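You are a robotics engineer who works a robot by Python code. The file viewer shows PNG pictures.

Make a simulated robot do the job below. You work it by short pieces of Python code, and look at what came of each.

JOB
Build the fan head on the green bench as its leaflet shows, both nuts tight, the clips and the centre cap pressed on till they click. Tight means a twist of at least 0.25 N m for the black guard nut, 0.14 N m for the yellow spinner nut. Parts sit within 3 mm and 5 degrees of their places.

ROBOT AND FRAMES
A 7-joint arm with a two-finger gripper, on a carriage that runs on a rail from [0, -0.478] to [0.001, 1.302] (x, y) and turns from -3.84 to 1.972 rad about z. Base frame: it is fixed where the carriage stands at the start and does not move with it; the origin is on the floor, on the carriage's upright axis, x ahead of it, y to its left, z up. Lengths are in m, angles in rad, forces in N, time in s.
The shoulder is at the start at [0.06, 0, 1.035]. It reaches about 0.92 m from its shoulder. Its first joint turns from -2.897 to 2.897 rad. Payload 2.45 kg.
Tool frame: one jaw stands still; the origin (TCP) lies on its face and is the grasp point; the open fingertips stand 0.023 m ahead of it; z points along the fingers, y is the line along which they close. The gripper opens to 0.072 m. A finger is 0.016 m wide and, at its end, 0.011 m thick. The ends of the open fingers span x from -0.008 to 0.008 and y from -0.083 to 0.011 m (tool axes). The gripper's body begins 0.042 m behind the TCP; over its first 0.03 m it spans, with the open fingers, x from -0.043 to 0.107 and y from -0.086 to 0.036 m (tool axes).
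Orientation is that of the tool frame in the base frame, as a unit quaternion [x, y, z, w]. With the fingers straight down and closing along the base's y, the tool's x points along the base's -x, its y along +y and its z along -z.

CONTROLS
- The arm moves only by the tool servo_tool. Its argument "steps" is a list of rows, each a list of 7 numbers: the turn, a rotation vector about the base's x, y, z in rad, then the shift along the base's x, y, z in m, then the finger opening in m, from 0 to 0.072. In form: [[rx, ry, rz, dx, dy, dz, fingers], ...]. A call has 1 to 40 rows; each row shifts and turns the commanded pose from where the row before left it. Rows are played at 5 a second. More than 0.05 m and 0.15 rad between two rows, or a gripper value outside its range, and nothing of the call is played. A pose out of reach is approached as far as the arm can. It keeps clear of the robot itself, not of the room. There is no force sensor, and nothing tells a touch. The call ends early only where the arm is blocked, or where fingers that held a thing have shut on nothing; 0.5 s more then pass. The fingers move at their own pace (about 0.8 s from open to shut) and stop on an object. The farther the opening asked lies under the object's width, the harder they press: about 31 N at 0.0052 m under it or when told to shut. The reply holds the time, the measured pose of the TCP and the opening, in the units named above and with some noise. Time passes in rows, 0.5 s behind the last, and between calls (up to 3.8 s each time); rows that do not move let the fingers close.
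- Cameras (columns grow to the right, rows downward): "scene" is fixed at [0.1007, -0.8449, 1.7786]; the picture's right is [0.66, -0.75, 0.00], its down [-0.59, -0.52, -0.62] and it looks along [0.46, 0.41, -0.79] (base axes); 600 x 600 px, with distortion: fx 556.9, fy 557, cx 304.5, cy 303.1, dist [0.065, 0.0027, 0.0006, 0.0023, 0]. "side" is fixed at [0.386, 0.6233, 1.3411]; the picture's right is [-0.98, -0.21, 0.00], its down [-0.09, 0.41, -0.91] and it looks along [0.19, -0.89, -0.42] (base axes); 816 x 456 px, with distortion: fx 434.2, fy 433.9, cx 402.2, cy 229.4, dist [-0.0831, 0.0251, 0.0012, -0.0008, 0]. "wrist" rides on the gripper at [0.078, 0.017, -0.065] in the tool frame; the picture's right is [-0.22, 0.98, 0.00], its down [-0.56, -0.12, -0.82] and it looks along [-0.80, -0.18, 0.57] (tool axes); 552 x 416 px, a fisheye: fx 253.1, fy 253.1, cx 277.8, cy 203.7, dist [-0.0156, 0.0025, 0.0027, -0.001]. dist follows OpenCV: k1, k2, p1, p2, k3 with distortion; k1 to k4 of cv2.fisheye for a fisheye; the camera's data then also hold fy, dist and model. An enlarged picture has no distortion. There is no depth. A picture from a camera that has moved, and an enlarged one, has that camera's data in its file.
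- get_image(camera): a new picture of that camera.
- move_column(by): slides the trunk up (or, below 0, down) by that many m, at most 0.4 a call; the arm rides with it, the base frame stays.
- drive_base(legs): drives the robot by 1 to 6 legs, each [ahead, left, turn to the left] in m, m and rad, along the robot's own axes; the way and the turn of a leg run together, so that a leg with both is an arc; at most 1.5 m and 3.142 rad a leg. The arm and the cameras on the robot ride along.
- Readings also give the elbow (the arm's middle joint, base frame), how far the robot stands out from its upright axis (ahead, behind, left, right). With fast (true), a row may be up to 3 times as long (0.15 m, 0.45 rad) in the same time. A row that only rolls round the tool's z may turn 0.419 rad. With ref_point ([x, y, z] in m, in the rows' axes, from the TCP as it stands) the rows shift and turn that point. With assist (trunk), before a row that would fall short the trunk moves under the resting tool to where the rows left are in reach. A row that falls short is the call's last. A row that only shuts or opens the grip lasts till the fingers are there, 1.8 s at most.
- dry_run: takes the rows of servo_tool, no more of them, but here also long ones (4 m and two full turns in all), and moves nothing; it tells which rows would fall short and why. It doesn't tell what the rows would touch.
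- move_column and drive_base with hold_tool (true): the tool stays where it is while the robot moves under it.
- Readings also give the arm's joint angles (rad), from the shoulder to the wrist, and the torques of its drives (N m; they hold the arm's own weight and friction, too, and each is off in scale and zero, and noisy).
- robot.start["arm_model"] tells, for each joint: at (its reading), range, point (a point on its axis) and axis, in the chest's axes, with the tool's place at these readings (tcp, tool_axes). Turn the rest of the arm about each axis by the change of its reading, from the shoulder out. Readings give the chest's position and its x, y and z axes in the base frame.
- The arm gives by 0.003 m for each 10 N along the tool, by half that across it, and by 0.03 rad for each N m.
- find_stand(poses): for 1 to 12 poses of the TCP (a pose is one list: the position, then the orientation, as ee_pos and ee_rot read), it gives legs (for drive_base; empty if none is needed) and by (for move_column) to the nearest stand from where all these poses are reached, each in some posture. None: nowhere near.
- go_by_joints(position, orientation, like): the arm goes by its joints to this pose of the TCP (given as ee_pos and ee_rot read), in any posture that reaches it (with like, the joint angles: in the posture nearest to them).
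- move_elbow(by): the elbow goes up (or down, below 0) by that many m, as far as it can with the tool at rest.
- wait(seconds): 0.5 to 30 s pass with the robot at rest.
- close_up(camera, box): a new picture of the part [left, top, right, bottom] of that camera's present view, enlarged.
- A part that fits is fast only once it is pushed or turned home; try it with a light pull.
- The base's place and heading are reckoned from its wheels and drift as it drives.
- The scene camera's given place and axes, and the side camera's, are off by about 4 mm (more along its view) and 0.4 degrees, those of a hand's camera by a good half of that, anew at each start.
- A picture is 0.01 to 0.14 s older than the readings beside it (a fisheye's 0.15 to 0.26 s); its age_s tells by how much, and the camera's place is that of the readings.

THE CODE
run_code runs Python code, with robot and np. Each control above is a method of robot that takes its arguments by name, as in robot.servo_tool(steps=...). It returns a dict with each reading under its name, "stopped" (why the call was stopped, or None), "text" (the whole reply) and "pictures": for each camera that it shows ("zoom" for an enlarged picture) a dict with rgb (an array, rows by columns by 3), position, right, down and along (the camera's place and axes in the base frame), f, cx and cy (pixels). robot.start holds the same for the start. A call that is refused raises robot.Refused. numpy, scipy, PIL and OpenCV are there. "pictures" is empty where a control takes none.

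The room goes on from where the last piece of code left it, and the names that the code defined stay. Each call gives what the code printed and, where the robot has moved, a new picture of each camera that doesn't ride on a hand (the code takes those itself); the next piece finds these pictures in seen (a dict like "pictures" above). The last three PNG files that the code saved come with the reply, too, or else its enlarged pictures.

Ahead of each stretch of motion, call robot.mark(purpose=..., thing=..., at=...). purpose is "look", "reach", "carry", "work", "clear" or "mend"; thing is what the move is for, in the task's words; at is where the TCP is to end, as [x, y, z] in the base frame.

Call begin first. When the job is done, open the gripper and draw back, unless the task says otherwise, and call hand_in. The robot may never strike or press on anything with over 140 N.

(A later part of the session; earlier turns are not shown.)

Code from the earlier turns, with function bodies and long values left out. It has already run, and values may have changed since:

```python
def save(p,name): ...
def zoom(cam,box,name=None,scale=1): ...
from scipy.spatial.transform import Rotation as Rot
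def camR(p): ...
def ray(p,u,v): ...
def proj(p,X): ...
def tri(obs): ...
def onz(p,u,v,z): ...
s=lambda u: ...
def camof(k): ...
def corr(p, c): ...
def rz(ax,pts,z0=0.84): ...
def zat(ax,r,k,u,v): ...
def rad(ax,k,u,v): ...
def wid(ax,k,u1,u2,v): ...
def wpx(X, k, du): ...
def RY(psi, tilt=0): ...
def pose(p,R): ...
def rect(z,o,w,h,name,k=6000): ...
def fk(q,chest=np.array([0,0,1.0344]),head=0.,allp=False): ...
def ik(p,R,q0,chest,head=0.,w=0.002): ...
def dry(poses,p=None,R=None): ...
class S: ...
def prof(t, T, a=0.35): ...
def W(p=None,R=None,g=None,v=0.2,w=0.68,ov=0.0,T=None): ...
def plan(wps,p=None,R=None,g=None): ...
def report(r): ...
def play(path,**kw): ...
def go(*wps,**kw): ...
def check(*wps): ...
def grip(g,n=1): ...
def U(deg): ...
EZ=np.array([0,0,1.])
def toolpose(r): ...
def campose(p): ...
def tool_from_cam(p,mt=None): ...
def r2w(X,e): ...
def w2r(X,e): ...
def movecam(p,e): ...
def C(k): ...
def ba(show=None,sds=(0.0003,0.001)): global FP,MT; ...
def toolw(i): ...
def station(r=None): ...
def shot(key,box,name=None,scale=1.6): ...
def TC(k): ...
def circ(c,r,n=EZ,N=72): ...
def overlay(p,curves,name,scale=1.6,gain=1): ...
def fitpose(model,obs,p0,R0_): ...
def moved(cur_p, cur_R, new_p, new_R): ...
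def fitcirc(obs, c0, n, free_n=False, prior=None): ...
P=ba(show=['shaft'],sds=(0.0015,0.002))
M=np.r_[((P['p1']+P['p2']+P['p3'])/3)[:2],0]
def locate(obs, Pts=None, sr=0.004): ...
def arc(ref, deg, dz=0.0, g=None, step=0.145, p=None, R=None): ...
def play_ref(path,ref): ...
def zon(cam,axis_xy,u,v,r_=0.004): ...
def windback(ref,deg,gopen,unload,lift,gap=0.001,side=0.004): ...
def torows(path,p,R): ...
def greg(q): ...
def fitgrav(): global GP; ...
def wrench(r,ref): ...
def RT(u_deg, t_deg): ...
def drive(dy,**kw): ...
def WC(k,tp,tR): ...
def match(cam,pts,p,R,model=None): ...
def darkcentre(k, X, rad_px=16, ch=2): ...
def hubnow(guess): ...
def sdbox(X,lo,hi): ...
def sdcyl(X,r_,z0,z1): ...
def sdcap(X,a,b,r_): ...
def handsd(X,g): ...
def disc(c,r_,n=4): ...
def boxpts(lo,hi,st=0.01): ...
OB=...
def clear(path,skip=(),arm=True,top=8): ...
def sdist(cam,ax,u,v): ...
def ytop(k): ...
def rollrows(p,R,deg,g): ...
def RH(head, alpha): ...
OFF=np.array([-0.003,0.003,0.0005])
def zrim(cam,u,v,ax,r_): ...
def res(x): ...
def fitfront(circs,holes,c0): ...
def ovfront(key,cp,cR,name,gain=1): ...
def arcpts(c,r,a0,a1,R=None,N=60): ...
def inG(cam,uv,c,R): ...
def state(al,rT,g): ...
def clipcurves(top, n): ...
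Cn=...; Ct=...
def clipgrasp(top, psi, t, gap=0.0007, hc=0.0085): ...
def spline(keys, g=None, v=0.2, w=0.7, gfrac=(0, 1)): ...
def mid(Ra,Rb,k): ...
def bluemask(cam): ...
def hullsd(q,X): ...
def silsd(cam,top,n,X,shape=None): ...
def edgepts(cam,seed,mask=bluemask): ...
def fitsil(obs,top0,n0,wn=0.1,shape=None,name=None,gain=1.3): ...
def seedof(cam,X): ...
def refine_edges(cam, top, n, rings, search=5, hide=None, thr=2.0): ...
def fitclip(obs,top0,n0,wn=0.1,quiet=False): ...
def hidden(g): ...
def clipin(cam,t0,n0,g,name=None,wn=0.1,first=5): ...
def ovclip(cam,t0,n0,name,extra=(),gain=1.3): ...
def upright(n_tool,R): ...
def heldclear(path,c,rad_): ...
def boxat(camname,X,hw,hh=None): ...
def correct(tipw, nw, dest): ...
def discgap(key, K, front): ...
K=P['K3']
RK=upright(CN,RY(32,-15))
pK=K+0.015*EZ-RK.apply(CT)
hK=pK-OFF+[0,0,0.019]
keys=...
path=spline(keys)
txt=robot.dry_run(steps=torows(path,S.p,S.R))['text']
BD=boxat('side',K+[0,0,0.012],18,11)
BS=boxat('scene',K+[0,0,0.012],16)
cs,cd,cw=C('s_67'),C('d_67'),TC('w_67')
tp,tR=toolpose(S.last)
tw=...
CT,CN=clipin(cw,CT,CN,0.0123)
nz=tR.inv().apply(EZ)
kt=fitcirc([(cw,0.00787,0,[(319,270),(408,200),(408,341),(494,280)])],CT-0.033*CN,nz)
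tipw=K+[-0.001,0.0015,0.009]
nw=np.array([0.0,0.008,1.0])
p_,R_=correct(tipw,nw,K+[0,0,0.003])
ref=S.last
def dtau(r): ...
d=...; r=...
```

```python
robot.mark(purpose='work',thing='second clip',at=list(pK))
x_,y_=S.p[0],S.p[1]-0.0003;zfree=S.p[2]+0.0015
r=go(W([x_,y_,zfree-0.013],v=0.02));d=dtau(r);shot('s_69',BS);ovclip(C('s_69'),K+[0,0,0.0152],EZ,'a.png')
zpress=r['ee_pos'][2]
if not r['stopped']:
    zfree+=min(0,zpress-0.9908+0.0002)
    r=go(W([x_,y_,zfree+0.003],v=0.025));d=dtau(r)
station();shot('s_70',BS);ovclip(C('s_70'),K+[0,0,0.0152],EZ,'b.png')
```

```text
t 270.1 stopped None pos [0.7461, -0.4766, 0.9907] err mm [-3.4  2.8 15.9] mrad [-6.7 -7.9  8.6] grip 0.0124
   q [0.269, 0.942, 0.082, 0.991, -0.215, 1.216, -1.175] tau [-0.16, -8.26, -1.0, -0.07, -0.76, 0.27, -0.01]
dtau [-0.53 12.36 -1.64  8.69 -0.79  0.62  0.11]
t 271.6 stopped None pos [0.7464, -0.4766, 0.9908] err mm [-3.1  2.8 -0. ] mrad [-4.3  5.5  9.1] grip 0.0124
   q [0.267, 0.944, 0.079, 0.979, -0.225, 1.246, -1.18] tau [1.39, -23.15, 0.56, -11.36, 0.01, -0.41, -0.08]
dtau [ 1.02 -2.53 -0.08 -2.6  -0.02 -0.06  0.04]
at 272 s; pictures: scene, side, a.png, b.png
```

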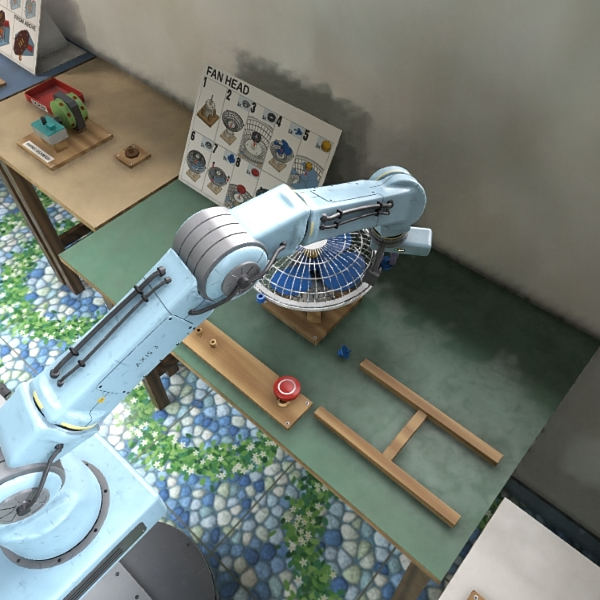

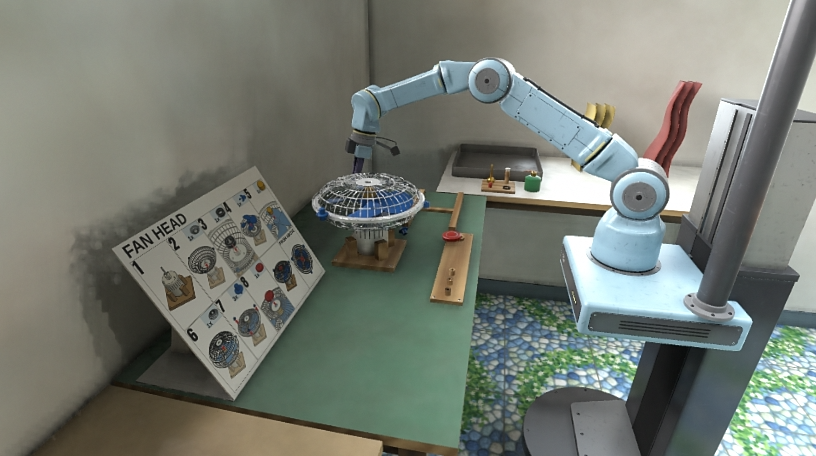

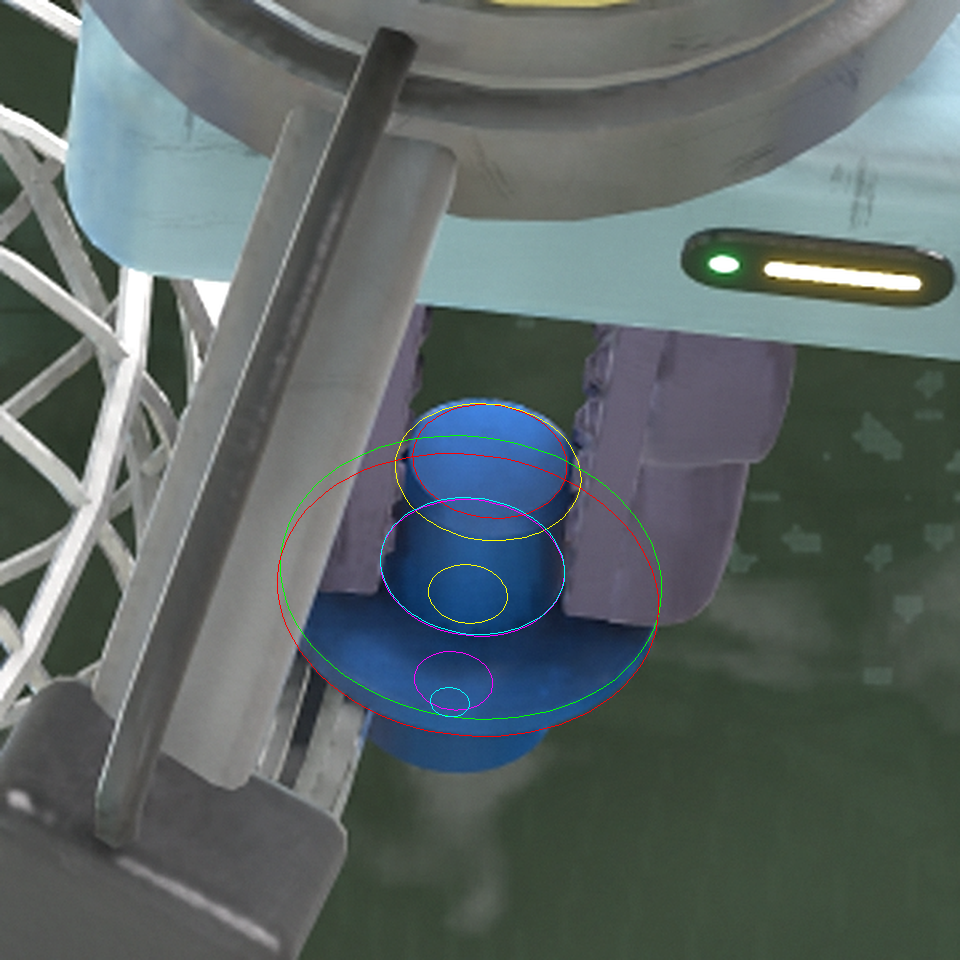

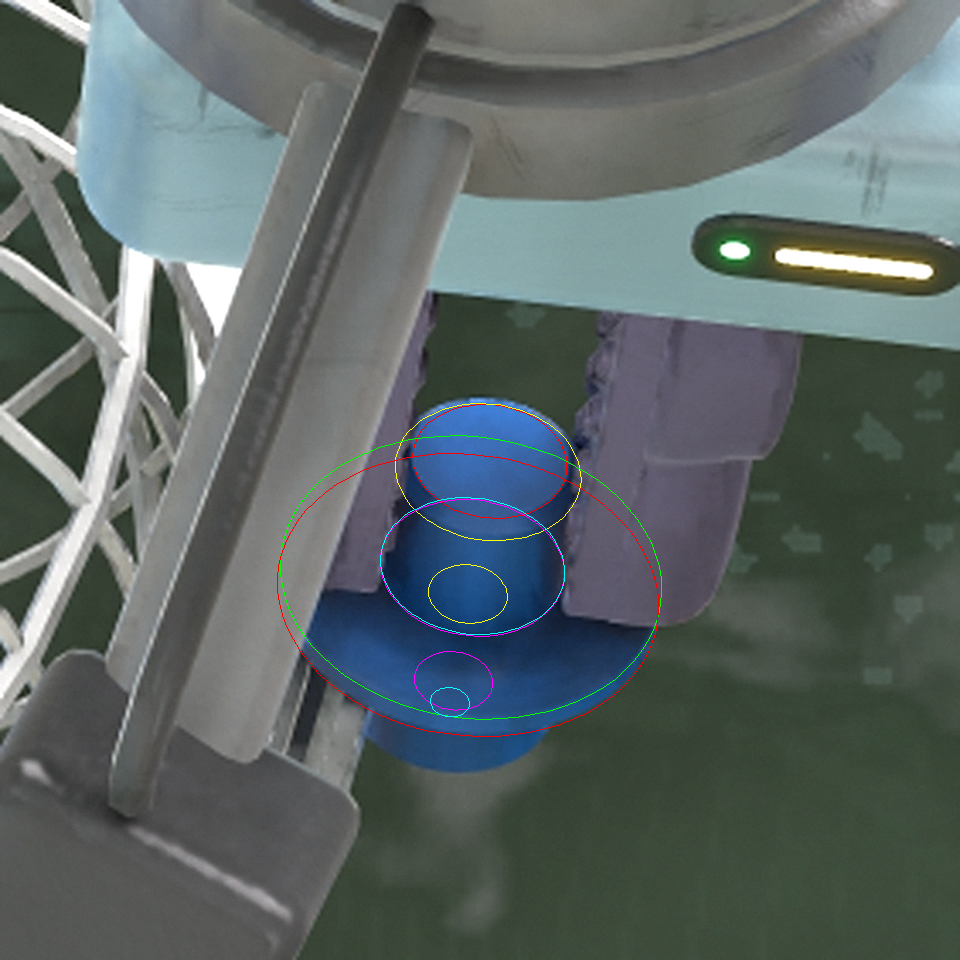

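```python
OB['clip3']=np.concatenate([circ(P['K3']+[0,0,0.015],0.007,N=16),circ(P['K3']+[0,0,0.003],0.0145,N=24)])
etop=EZ-Cn*(Cn@EZ);etop/=np.linalg.norm(etop);eout=np.cross(etop,Cn);eout*=np.sign(-eout[0]);print(etop,eout)
def pinch(phi,rt=0.0093,gap=0.001):
    e=np.cos(np.radians(phi))*etop+np.sin(np.radians(phi))*eout;R=Rot.from_matrix(np.c_[np.cross(Cn,-e),Cn,-e])
    return Ct-(0.012-gap)*Cn+(rt+0.0236)*e,R
for phi in (18,22,26,30,34,38):
    p_,R_=pinch(phi);print(phi,end=' ');clear([(p_-OFF,R_,0.013)],skip=('clipC',),arm=False,top=6)
ch=np.array(S.last['chest position'])
p_,R_=pinch(28)
for q0 in ([0.3,0.9,0,2,0,-0.3,-1.3],[0.8,0.9,0.6,2,-1.5,0.5,0],[-0.3,0.9,-0.6,2,1.5,0.5,-2.8]): print(ik(p_,R_,np.array(q0,float),ch,0.0087))
def RF(th): z_=U(th);return Rot.from_matrix(np.c_[np.cross(EZ,z_),EZ,z_])
for th in (-40,-20,0,20,40):
    R_=RF(th);p_=P['K2']+[0,0,0.003]-0.033*U(th)
    for q0 in ([0,0.7,0,2.3,0,-1.9,1.1],[0.3,0.7,0.7,2.3,-1.5,2,2.5]): print(th,ik(p_,R_,np.array(q0,float),ch,0.0087))
```

```text
[-0.3102  0.4328  0.8464] [-0.8128 -0.5826 -0.    ]
18 clearances mm: [(('rim', 'wrist'), -5, 0), (('rim', 'flange'), 5, 0), (('rim', 'box'), 5, 0), (('bench', 'F'), 11, 0), (('front', 'wrist'), 12, 0), (('front', 'flange'), 21, 0)] q end [ 0.27  0.94  0.08  0.98 -0.22  1.25 -1.18]
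22 clearances mm: [(('rim', 'wrist'), 5, 0), (('bench', 'F'), 10, 0), (('rim', 'flange'), 12, 0), (('rim', 'box'), 13, 0), (('batten', 'cam'), 16, 0), (('batten', 'M'), 20, 0)] q end [ 0.27  0.94  0.08  0.98 -0.22  1.25 -1.18]
26 clearances mm: [(('batten', 'cam'), 7, 0), (('bench', 'F'), 10, 0), (('rim', 'wrist'), 16, 0), (('strip', 'cam'), 17, 0), (('batten', 'M'), 19, 0), (('rim', 'flange'), 21, 0)] q end [ 0.27  0.94  0.08  0.98 -0.22  1.25 -1.18]
30 clearances mm: [(('batten', 'cam'), 0, 0), (('bench', 'F'), 9, 0), (('strip', 'cam'), 12, 0), (('bench', 'cam'), 18, 0), (('batten', 'M'), 18, 0), (('bench', 'M'), 22, 0)] q end [ 0.27  0.94  0.08  0.98 -0.22  1.25 -1.18]
34 clearances mm: [(('batten', 'cam'), -8, 0), (('bench', 'F'), 9, 0), (('strip', 'cam'), 9, 0), (('bench', 'cam'), 10, 0), (('batten', 'M'), 17, 0), (('bench', 'M'), 21, 0)] q end [ 0.27  0.94  0.08  0.98 -0.22  1.25 -1.18]
38 clearances mm: [(('batten', 'cam'), -16, 0), (('bench', 'cam'), 2, 0), (('bench', 'F'), 8, 0), (('strip', 'cam'), 9, 0), (('batten', 'M'), 17, 0), (('bench', 'M'), 21, 0)] q end [ 0.27  0.94  0.08  0.98 -0.22  1.25 -1.18]
(array([ 0.4205,  0.8509,  0.1776,  2.0866,  0.1791, -0.5882, -0.9897]), np.float64(1.892958619590951e-05))
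(array([ 0.9959,  1.1867,  0.9944,  2.0868, -2.6982,  0.9347,  0.6141]), np.float64(7.856002595179535e-05))
(array([-0.5315,  1.3727, -1.196 ,  2.0866,  2.0154,  1.3129, -3.002 ]), np.float64(0.000122134324545716))
-40 (array([-0.5425,  0.8171, -0.1547,  2.3967,  1.7007, -1.807 ,  2.2436]), np.float64(7.092026200769419e-05))
-40 (array([ 0.2323,  0.8898,  0.9268,  2.2381, -2.8623,  2.5194,  3.002 ]), np.float64(0.09453395084594367))
-20 (array([-0.3207,  0.819 , -0.0734,  2.5656,  1.3892, -2.155 ,  2.5068]), np.float64(0.0012175314150105281))
-20 (array([ 0.6733,  0.9274,  1.3226,  2.4564, -2.8623,  2.0607,  3.002 ]), np.float64(0.11580885258314987))
0 (array([ 0.6007,  1.0336,  0.6794,  2.5656,  0.6516, -2.304 ,  1.7906]), np.float64(0.022406725739951994))
0 (array([ 1.3346,  2.0595,  1.8224,  2.5383, -2.8623,  1.1781,  2.0213]), np.float64(0.09848492220114231))
20 (array([ 0.5573,  0.8519,  0.3235,  2.5656, -0.0109, -1.9773,  1.8778]), np.float64(0.0010805367403376744))
20 (array([ 1.3925,  2.0595,  1.6943,  2.5067, -2.8623,  0.8801,  2.0851]), np.float64(0.03830021616474818))
40 (array([ 0.4821,  0.8111,  0.0616,  2.3961, -0.5202, -1.8931,  2.1002]), np.float64(3.29444672152556e-05))
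40 (array([ 1.441 ,  2.009 ,  1.6038,  2.3964, -2.541 ,  0.4585,  1.9871]), np.float64(5.970319989395898e-05))
at 272 s; pictures: none, as the robot has not moved
```

```python
tp,tR=toolpose(S.last);tp=P['K3']+[0,0,0.0153]-tR.apply(CT)
shot('d_hand',[325,70,425,170]);shot('s_hand',[350,195,445,290]);shot('s_bat',[265,340,385,440])
cR_=np.array([[-0.22,0.98,0.0],[-0.56,-0.12,-0.82],[-0.80,-0.18,0.57]]);cR_=Rot.from_matrix(cR_.T)
def cube(c,R,h):
    a=np.array([[-1,-1,-1],[1,-1,-1],[1,1,-1],[-1,1,-1],[-1,-1,-1],[-1,-1,1],[1,-1,1],[1,-1,-1],[1,-1,1],[1,1,1],[1,1,-1],[1,1,1],[-1,1,1],[-1,1,-1],[-1,1,1],[-1,-1,1]])*np.array(h);return np.array(c)+R.apply(a)
CC=np.array([0.09,0.0197,-0.0736])
for k_,nm in (('d_hand','a.png'),('s_hand','b.png')):
    cam=C(k_);wc=tp+tR.apply([0,0,-.1816])
    overlay(cam,[tp+tR.apply(cube(CC,cR_,[0.0135,0.0135,0.0125])),circ(wc,0.06,wc-np.array(cam['position'])),tp+tR.apply(circ([0,0,-0.11],0.046)),tp+tR.apply(cube([-0.0315,0,-0.067],Rot.identity(),[0.0115,0.02,0.02])),tp+tR.apply(circ([0,0,-0.075],0.041))],nm)
overlay(C('s_bat'),[np.array([[0.48,-0.6,0.816],[0.48,-0.53,0.816],[0.5,-0.53,0.816],[0.5,-0.6,0.816]]),np.array([[0.6,-0.6,0.816],[0.6,-0.53,0.816],[0.62,-0.53,0.816],[0.62,-0.6,0.816]])],'c.png')
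```

```text
at 272 s; pictures: a.png, b.png, c.png
```

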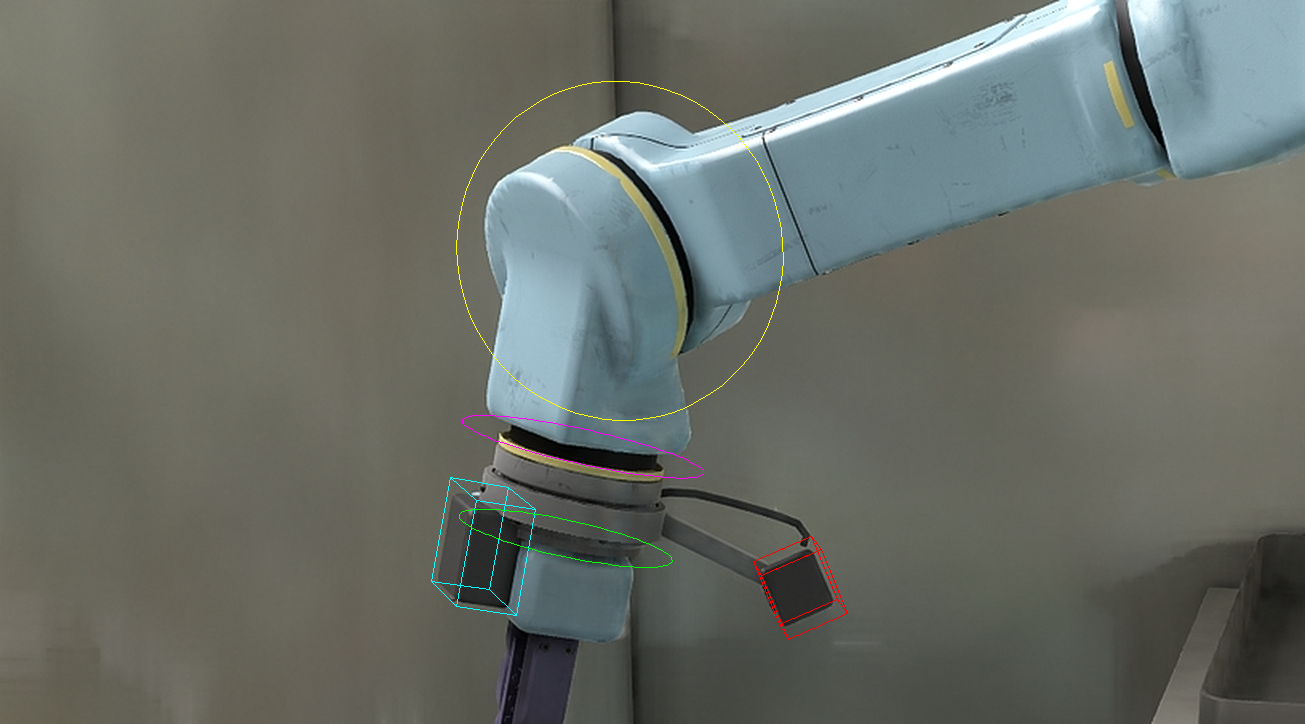

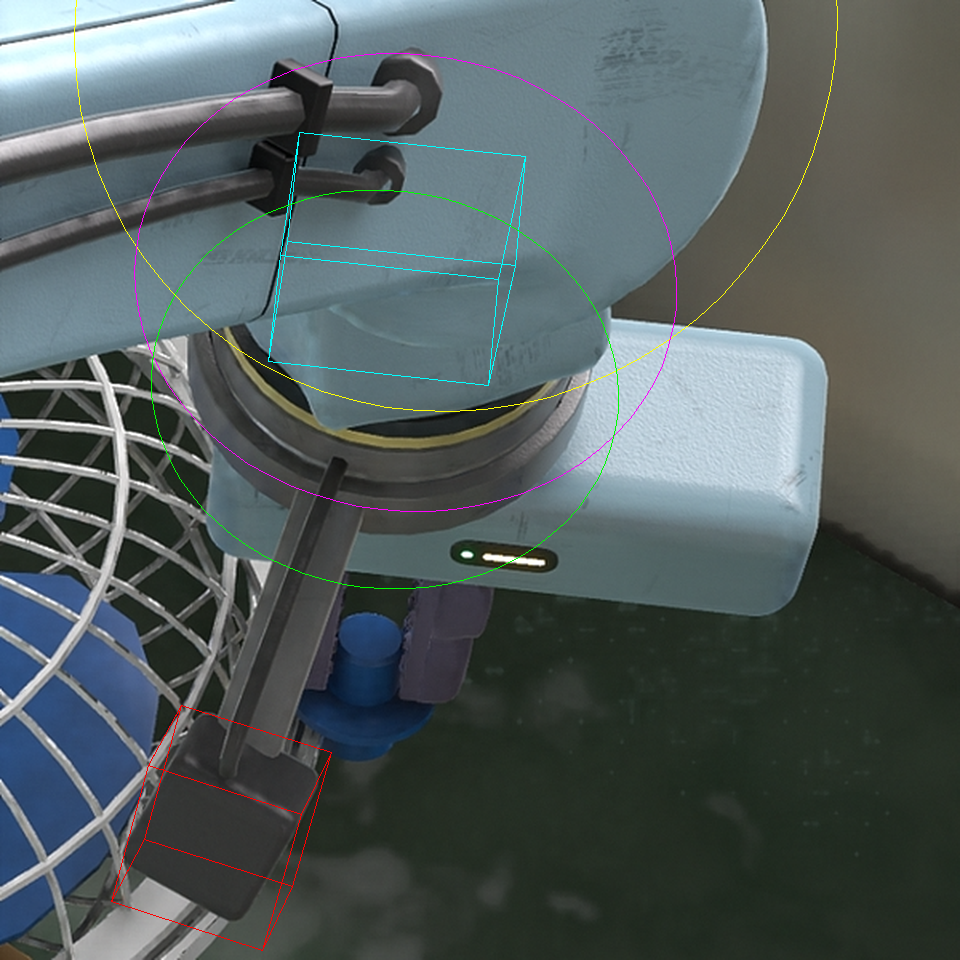

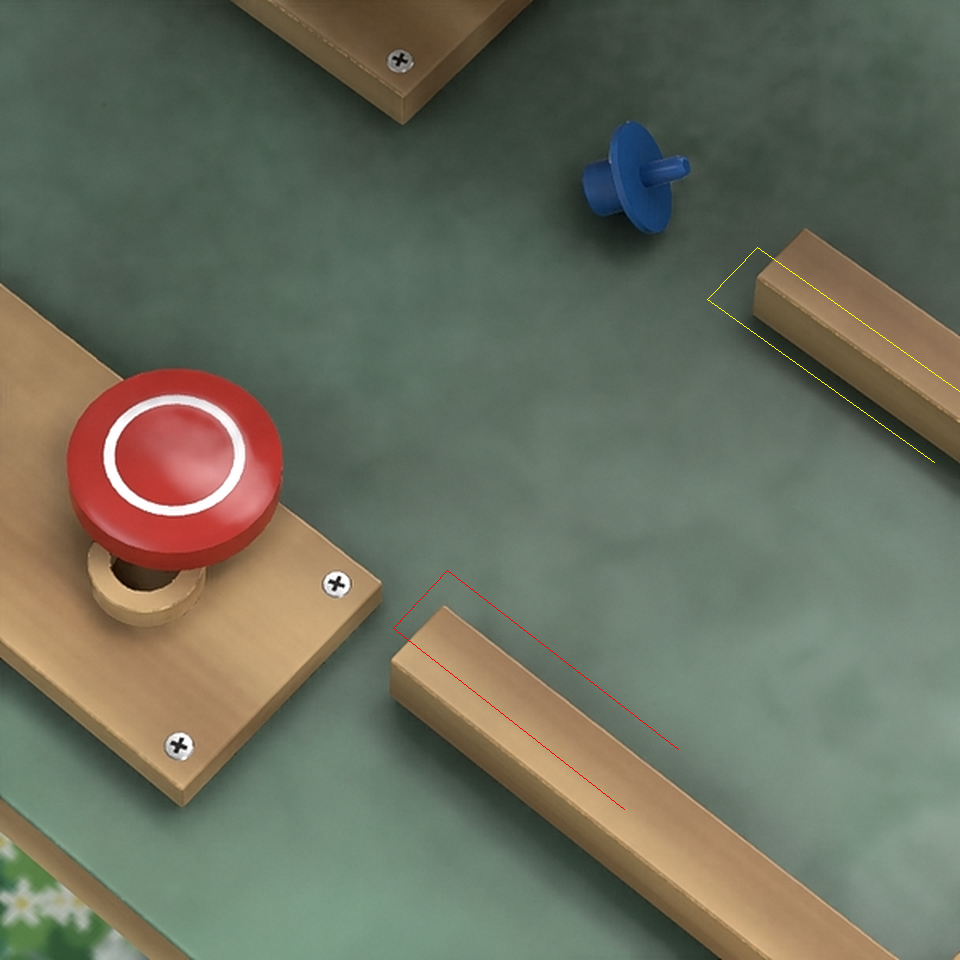

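```python
_hsd=handsd
def handsd(X,g):
    d=_hsd(X,g);d['cam']=np.minimum(sdbox(cR_.inv().apply(X-CC),[-.0135,-.0135,-.0125],[.0135,.0135,.0135]),sdcap(X,np.array([.03,.007,-.09]),np.array([.085,.02,-.083]),.008));return d
OB['batten']=np.array([(x+dx,y,0.816) for x in (0.483,0.624) for dx in np.linspace(-0.01,0.01,7) for y in np.arange(-0.84,-0.534,0.003)])
for phi in (23,25,27):
    p_,R_=pinch(phi);print(phi,end=' ');clear([(p_-OFF,R_,0.013)],skip=('clipC',),arm=False,top=6)
OFF2=np.array([-0.003,0.0035,0.0025])
pC,RC=pinch(25,gap=0.003)
hC=pC-OFF2-RC.apply([0,0,0.016])
sv=(S.p.copy(),S.R,S.g)
p1=np.array([x_,y_,zfree+0.0008]);p2=p1+S.R.apply([0,0.0015,0])+[0,0,0.0015]
pre=[(p1,S.R,0.0),(p1,S.R,0.02),(p2,S.R,0.02)]
S.p,S.g=p2,0.02
keys=[(p2+[0,0,0.03],S.R),(M+0.185*U(-80)+[0,0,1.03],mid(S.R,RC,0.15)),(M+0.225*U(-108)+[0,0,0.97],mid(S.R,RC,0.6)),(hC-RC.apply([0,0,0.035])+0.006*U(235)+[0,0,0.01],RC),(hC,RC)]
path=spline(keys,g=0.014,gfrac=(0.3,0.6))
S.p,S.R,S.g=sv
print(len(path),robot.dry_run(steps=torows(pre+path,S.p,S.R))['text']);clear(path[1:])
def emu(path,q=None,every=1):
    q=np.array(S.last['joint angles']) if q is None else q;pp,RR=path[0][:2]
    for i,(p,R,g) in enumerate(path):
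        for k in (0.25,0.5,0.75,1): q,e=ik(pp+k*(p-pp),mid(RR,R,k),q,ch,0.0087)
        pp,RR=p,R
        if i%every==0 or i==len(path)-1: print(i,np.round(q,2),round(e*1000,1))
    return q
qC=emu(path)
```

```text
23 clearances mm: [(('rim', 'wrist'), 8, 0), (('bench', 'F'), 10, 0), (('rim', 'flange'), 14, 0), (('rim', 'box'), 15, 0), (('bench', 'M'), 23, 0), (('batten', 'cam'), 23, 0)] q end [ 0.27  0.94  0.08  0.98 -0.22  1.25 -1.18]
25 clearances mm: [(('bench', 'F'), 10, 0), (('rim', 'wrist'), 13, 0), (('rim', 'flange'), 18, 0), (('batten', 'cam'), 18, 0), (('rim', 'box'), 19, 0), (('strip', 'cam'), 21, 0)] q end [ 0.27  0.94  0.08  0.98 -0.22  1.25 -1.18]
27 clearances mm: [(('bench', 'F'), 10, 0), (('batten', 'cam'), 13, 0), (('rim', 'wrist'), 18, 0), (('strip', 'cam'), 18, 0), (('bench', 'M'), 22, 0), (('rim', 'flange'), 23, 0)] q end [ 0.27  0.94  0.08  0.98 -0.22  1.25 -1.18]
14 every row is in reach
clearances mm: [(('clipC', 'F'), 8, 12), (('clipC', 'M'), 9, 12), (('front', 'F'), 11, 0), (('clip3', 'F'), 12, 0), (('rim', 'box'), 14, 9), (('clip3', 'M'), 14, 0), (('rim', 'wrist'), 16, 12), (('bench', 'F'), 19, 12)] q end [ 0.4   0.82  0.17  2.1   0.29 -0.55 -1.08]
0 [ 0.27  0.95  0.08  0.97 -0.22  1.25 -1.18] 0.0
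1 [ 0.27  0.93  0.08  0.94 -0.24  1.3  -1.19] 0.0
2 [ 0.3   0.89  0.08  0.98 -0.24  1.29 -1.22] 0.0
3 [ 0.36  0.83  0.09  1.1  -0.2   1.17 -1.25] 0.0
4 [ 0.41  0.74  0.11  1.31 -0.14  0.95 -1.25] 0.0
5 [ 0.47  0.67  0.13  1.51 -0.08  0.72 -1.26] 0.0
6 [ 0.53  0.63  0.17  1.7  -0.01  0.48 -1.27] 0.0
7 [ 0.58  0.62  0.22  1.87  0.05  0.2  -1.25] 0.0
8 [ 0.55  0.61  0.22  2.01  0.11 -0.06 -1.19] 0.0
9 [ 0.49  0.63  0.2   2.12  0.19 -0.29 -1.13] 0.0
10 [ 0.43  0.69  0.18  2.2   0.27 -0.5  -1.09] 0.0
11 [ 0.41  0.77  0.18  2.16  0.28 -0.55 -1.08] 0.0
12 [ 0.4   0.81  0.17  2.11  0.29 -0.55 -1.08] 0.0
13 [ 0.4   0.82  0.17  2.1   0.29 -0.55 -1.08] 0.0
at 272 s; pictures: scene, side
```

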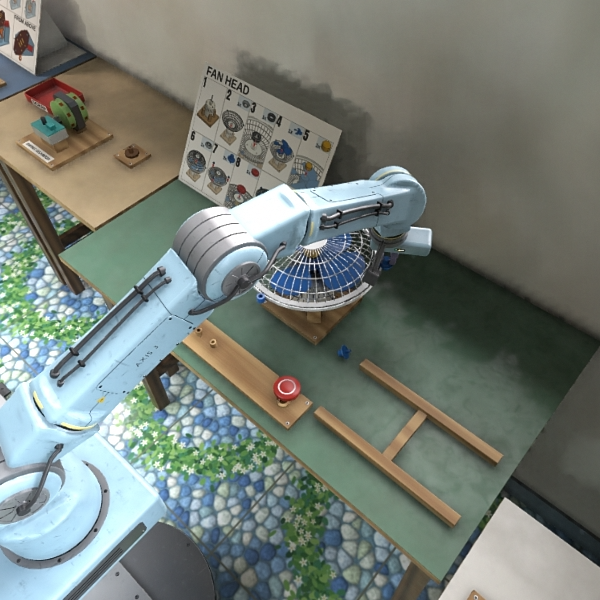

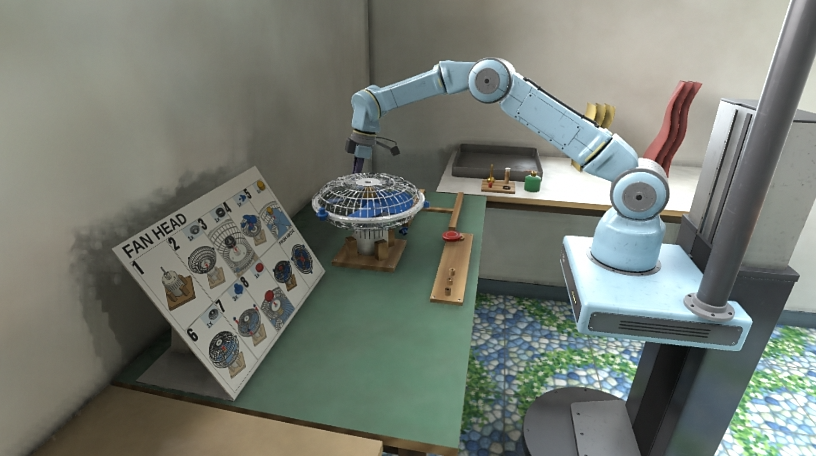

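```python
pC,RC=pinch(26,gap=0.003)
hC=pC-OFF2-RC.apply([0,0,0.016])
S.p,S.g=p2,0.02
keys=[(p2+[0,0,0.03],S.R),(M+0.185*U(-80)+[0,0,1.03],mid(S.R,RC,0.15)),(M+0.23*U(-108)+[0,0,0.965],mid(S.R,RC,0.6)),(hC-RC.apply([0,0,0.035])+0.014*U(245)+[0,0,0.008],RC),(hC,RC)]
path=spline(keys,g=0.014,gfrac=(0.3,0.6),v=0.16)
S.p,S.R,S.g=sv
txt=robot.dry_run(steps=torows(pre+path,S.p,S.R))['text'];print(txt);clear(path[1:]);assert txt.startswith('every row')
robot.mark(purpose='clear',thing='second clip',at=list(p2))
r=play(pre);dtau(r)
assert r['grip_width']>0.018 and not r['stopped'] and abs(r['ee_pos'][2]-S.p[2])<0.006
robot.mark(purpose='reach',thing='third clip',at=list(pC))
r=play(path)
station();shot('s_71k',BS);ovclip(C('s_71k'),K+[0,0,0.0152],EZ,'c.png')
BC=boxat('side',Ct-0.014*Cn+[-0.008,0,0.008],22,13);shot('d_71',BC,'b.png');shot('w_71',[220,70,340,190]);cw=TC('w_71');tp,tR=toolpose(S.last)
exp=tR.inv().apply(Ct-tp);nz=tR.inv().apply(Cn);print(exp,nz);ovclip(cw,exp,nz,'a.png')
```

```text
every row is in reach
clearances mm: [(('clipC', 'F'), 8, 14), (('clipC', 'M'), 8, 14), (('clip3', 'F'), 10, 0), (('front', 'F'), 10, 0), (('clip3', 'M'), 13, 0), (('bench', 'F'), 18, 14), (('rim', 'wrist'), 18, 14), (('rim', 'box'), 19, 13)] q end [ 0.45  0.82  0.22  2.11  0.3  -0.57 -1.12]
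t 272.7 stopped None pos [0.7467, -0.4764, 0.9927] err mm [-2.1  1.7  2.6] mrad [-4.3  5.5  9.1] grip 0.0197
   q [0.267, 0.939, 0.079, 0.983, -0.225, 1.248, -1.18] tau [-0.75, -20.56, 0.69, -9.16, 0.0, -0.25, -0.17]
dtau [-1.12  0.06  0.05 -0.4  -0.03  0.1  -0.05]
t 276.4 stopped None pos [0.5865, -0.4835, 0.8455] err mm [-3.1  3.1  3.1] mrad [-9.5  8.2 -2.3] grip 0.0137
   q [0.438, 0.815, 0.223, 2.122, 0.335, -0.571, -1.145] tau [0.19, -15.92, 2.12, -3.83, -0.24, -1.03, -0.12]
[-0.0007  0.0095  0.0494] [-0.0054  1.     -0.0007]
at 276 s; pictures: scene, side, c.png, b.png, a.png
```

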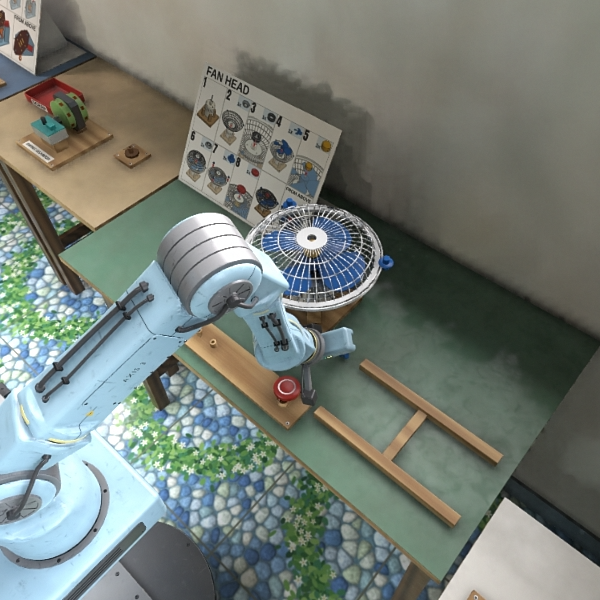

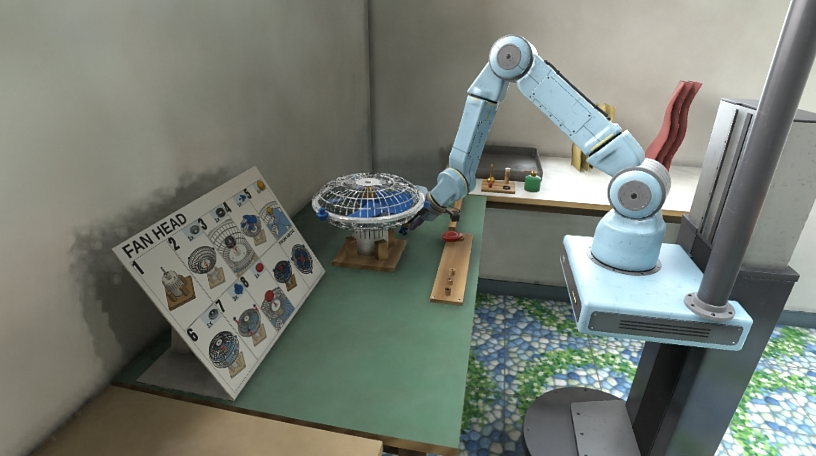

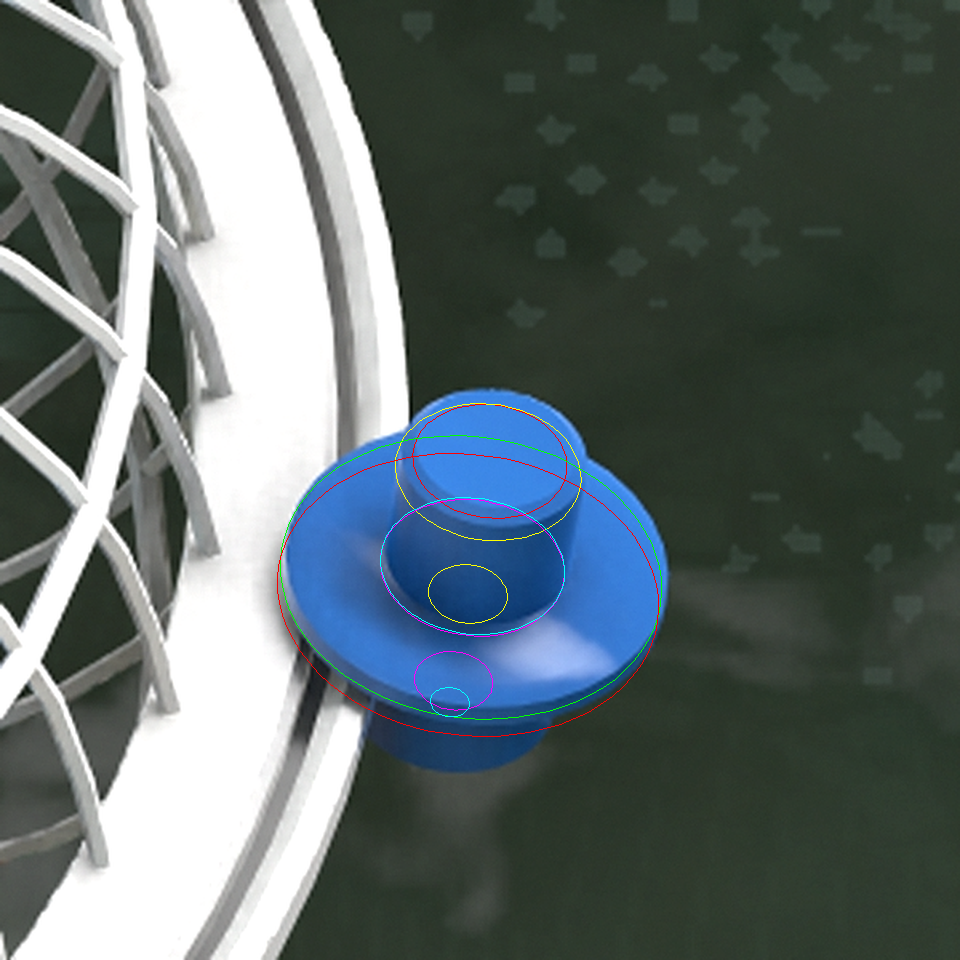

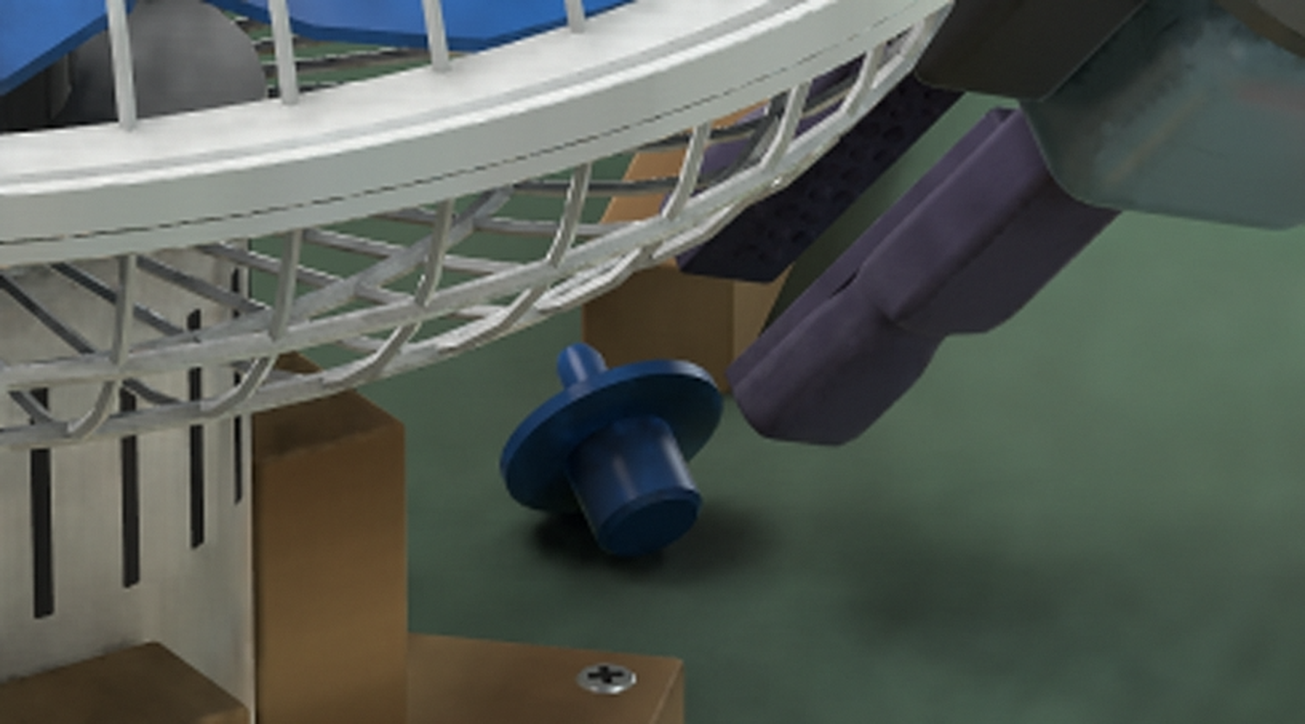

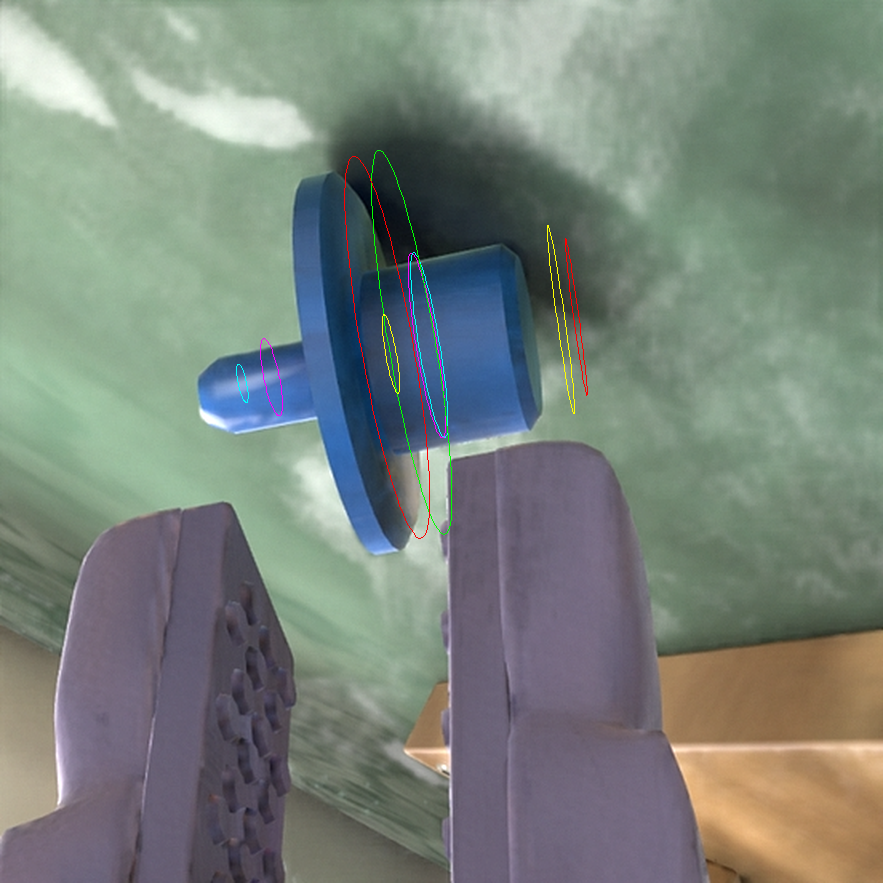

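```python
B1=boxat('scene',P['K1']+[0,0,0.012],16)
shot('s_71j',B1);ovclip(C('s_71j'),np.array([0.7522,-0.2254,0.9585+0.0153]),EZ,'a.png')
ovclip(C('s_57'),np.array([0.7522,-0.2254,0.9585+0.0153]),EZ,'b.png')
shot('d_71k',BD);ovclip(C('d_71k'),K+[0,0,0.0152],EZ,'c.png',gain=1)
```

```text
at 276 s; pictures: a.png, b.png, c.png
```

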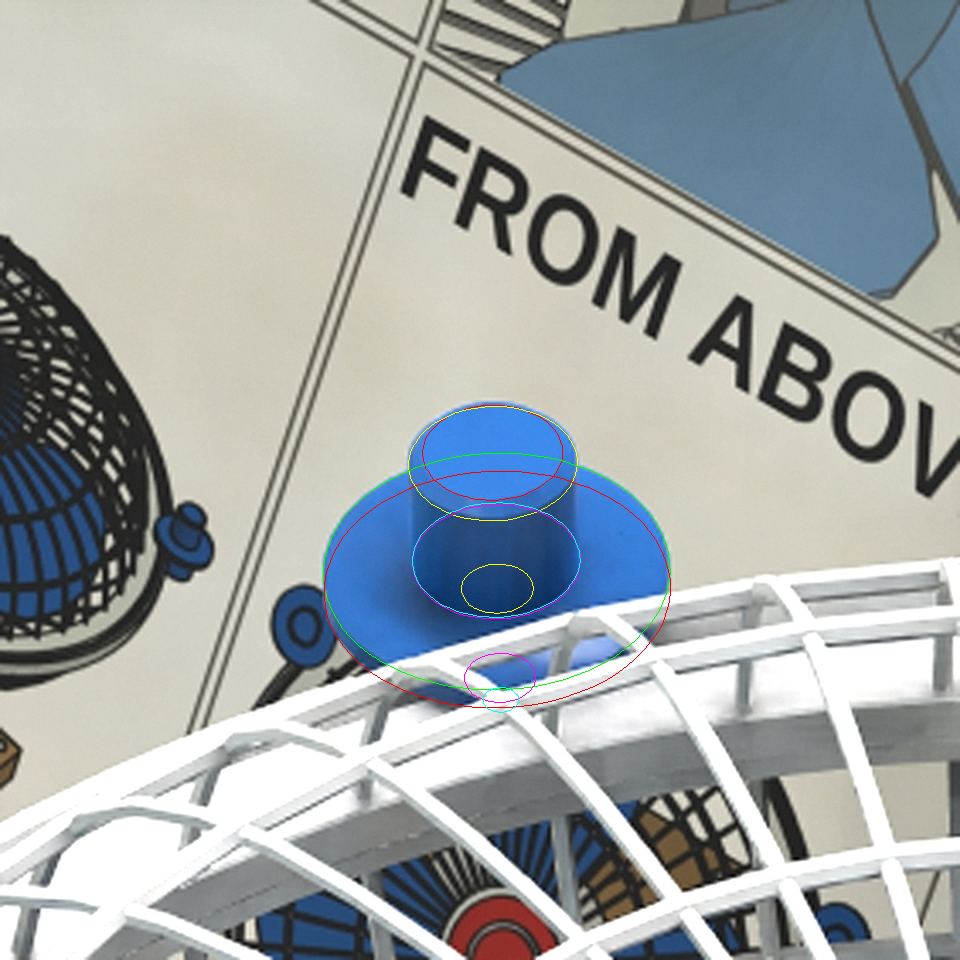

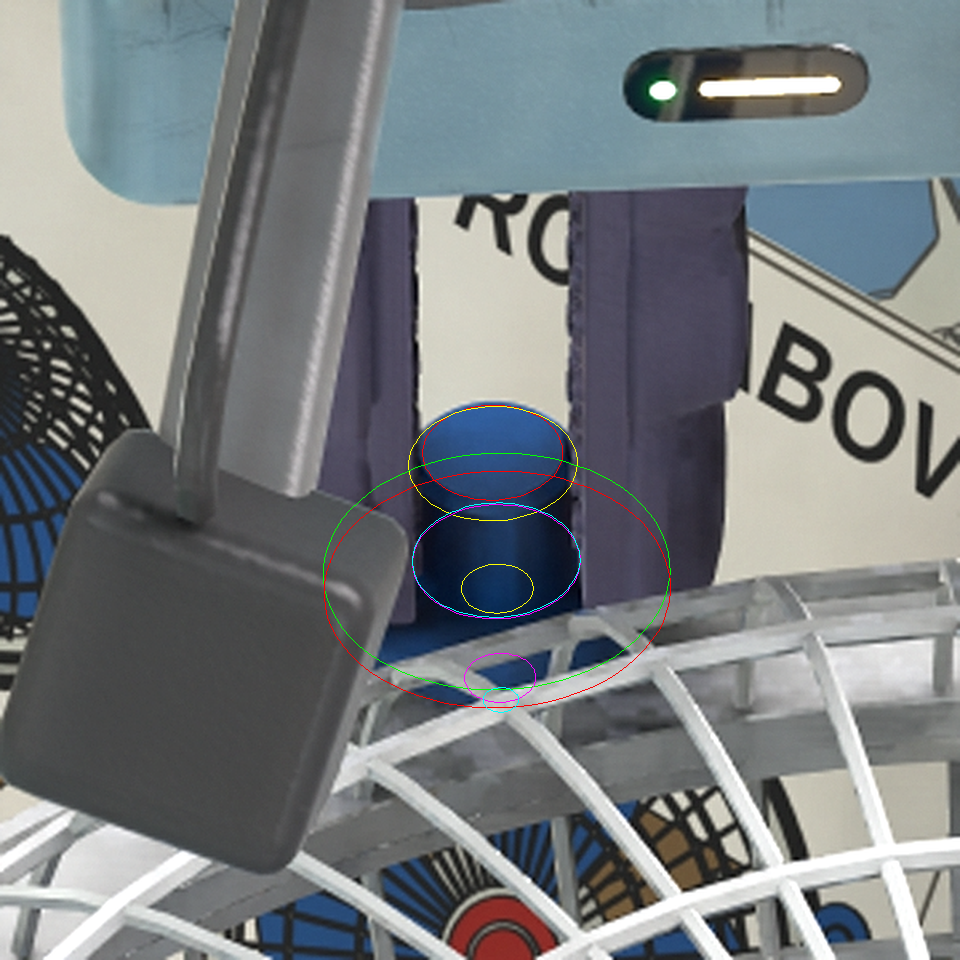

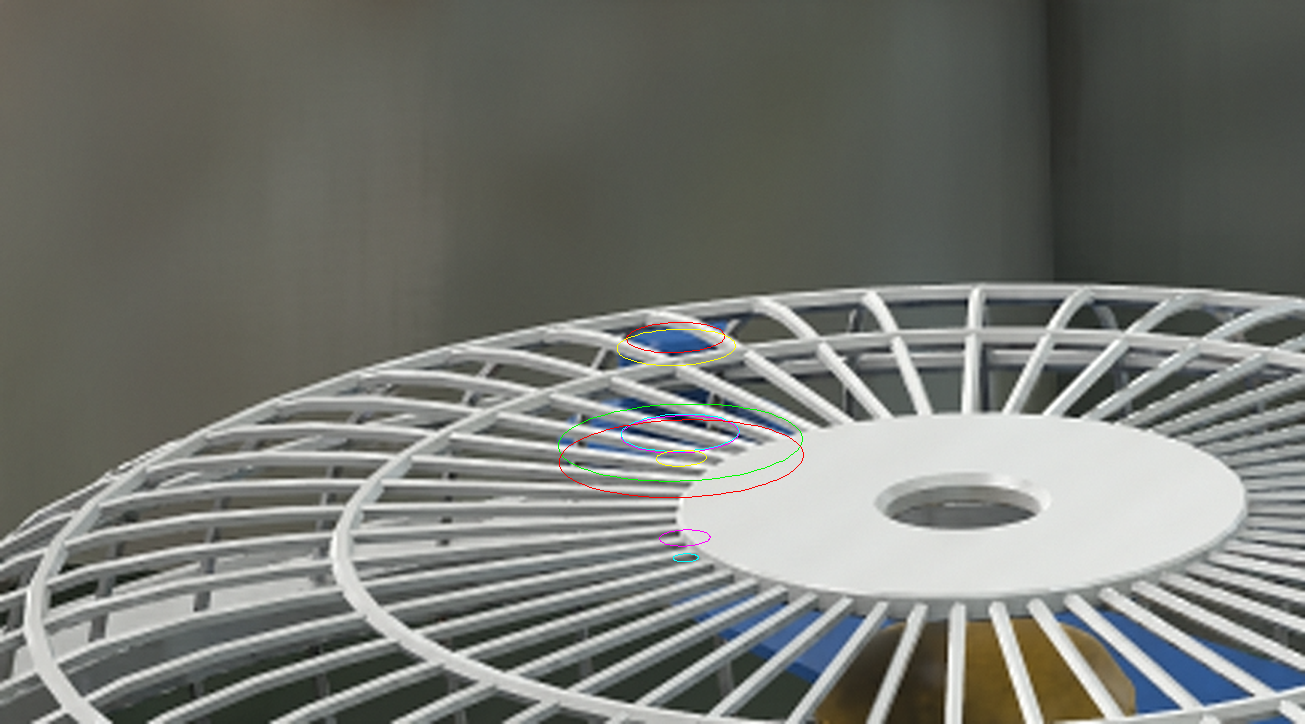

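```python
X=edgepts(cw,(460,350))
t_,n_=fitsil([(cw,X)],exp+[-0.001,-0.004,-0.001],nz,name=['a.png']);print(exp,nz,'\n',t_,n_,'disc top centre',t_-0.012*n_)
tt=Ct-tR.apply(t_);print('true tool - reading',tt-tp)
def fingers(tp,tR,g): return [tp+tR.apply(cube([0,0.006,0.0],Rot.identity(),[0.008,0.005,0.0236])),tp+tR.apply(cube([0,-g-0.006,0.0],Rot.identity(),[0.008,0.005,0.0236]))]
overlay(C('d_71'),fingers(tt,tR,0.0137),'b.png',gain=1.5)
```

```text
inliers 0.58 median 0.69
[-0.0007  0.0095  0.0494] [-0.0054  1.     -0.0007] 
 [-0.0051  0.0042  0.0546] [ 0.0037  0.9999 -0.0113] disc top centre [-0.0051 -0.0078  0.0547]
true tool - reading [-0.0085  0.0013 -0.0004]
at 276 s; pictures: a.png, b.png
```

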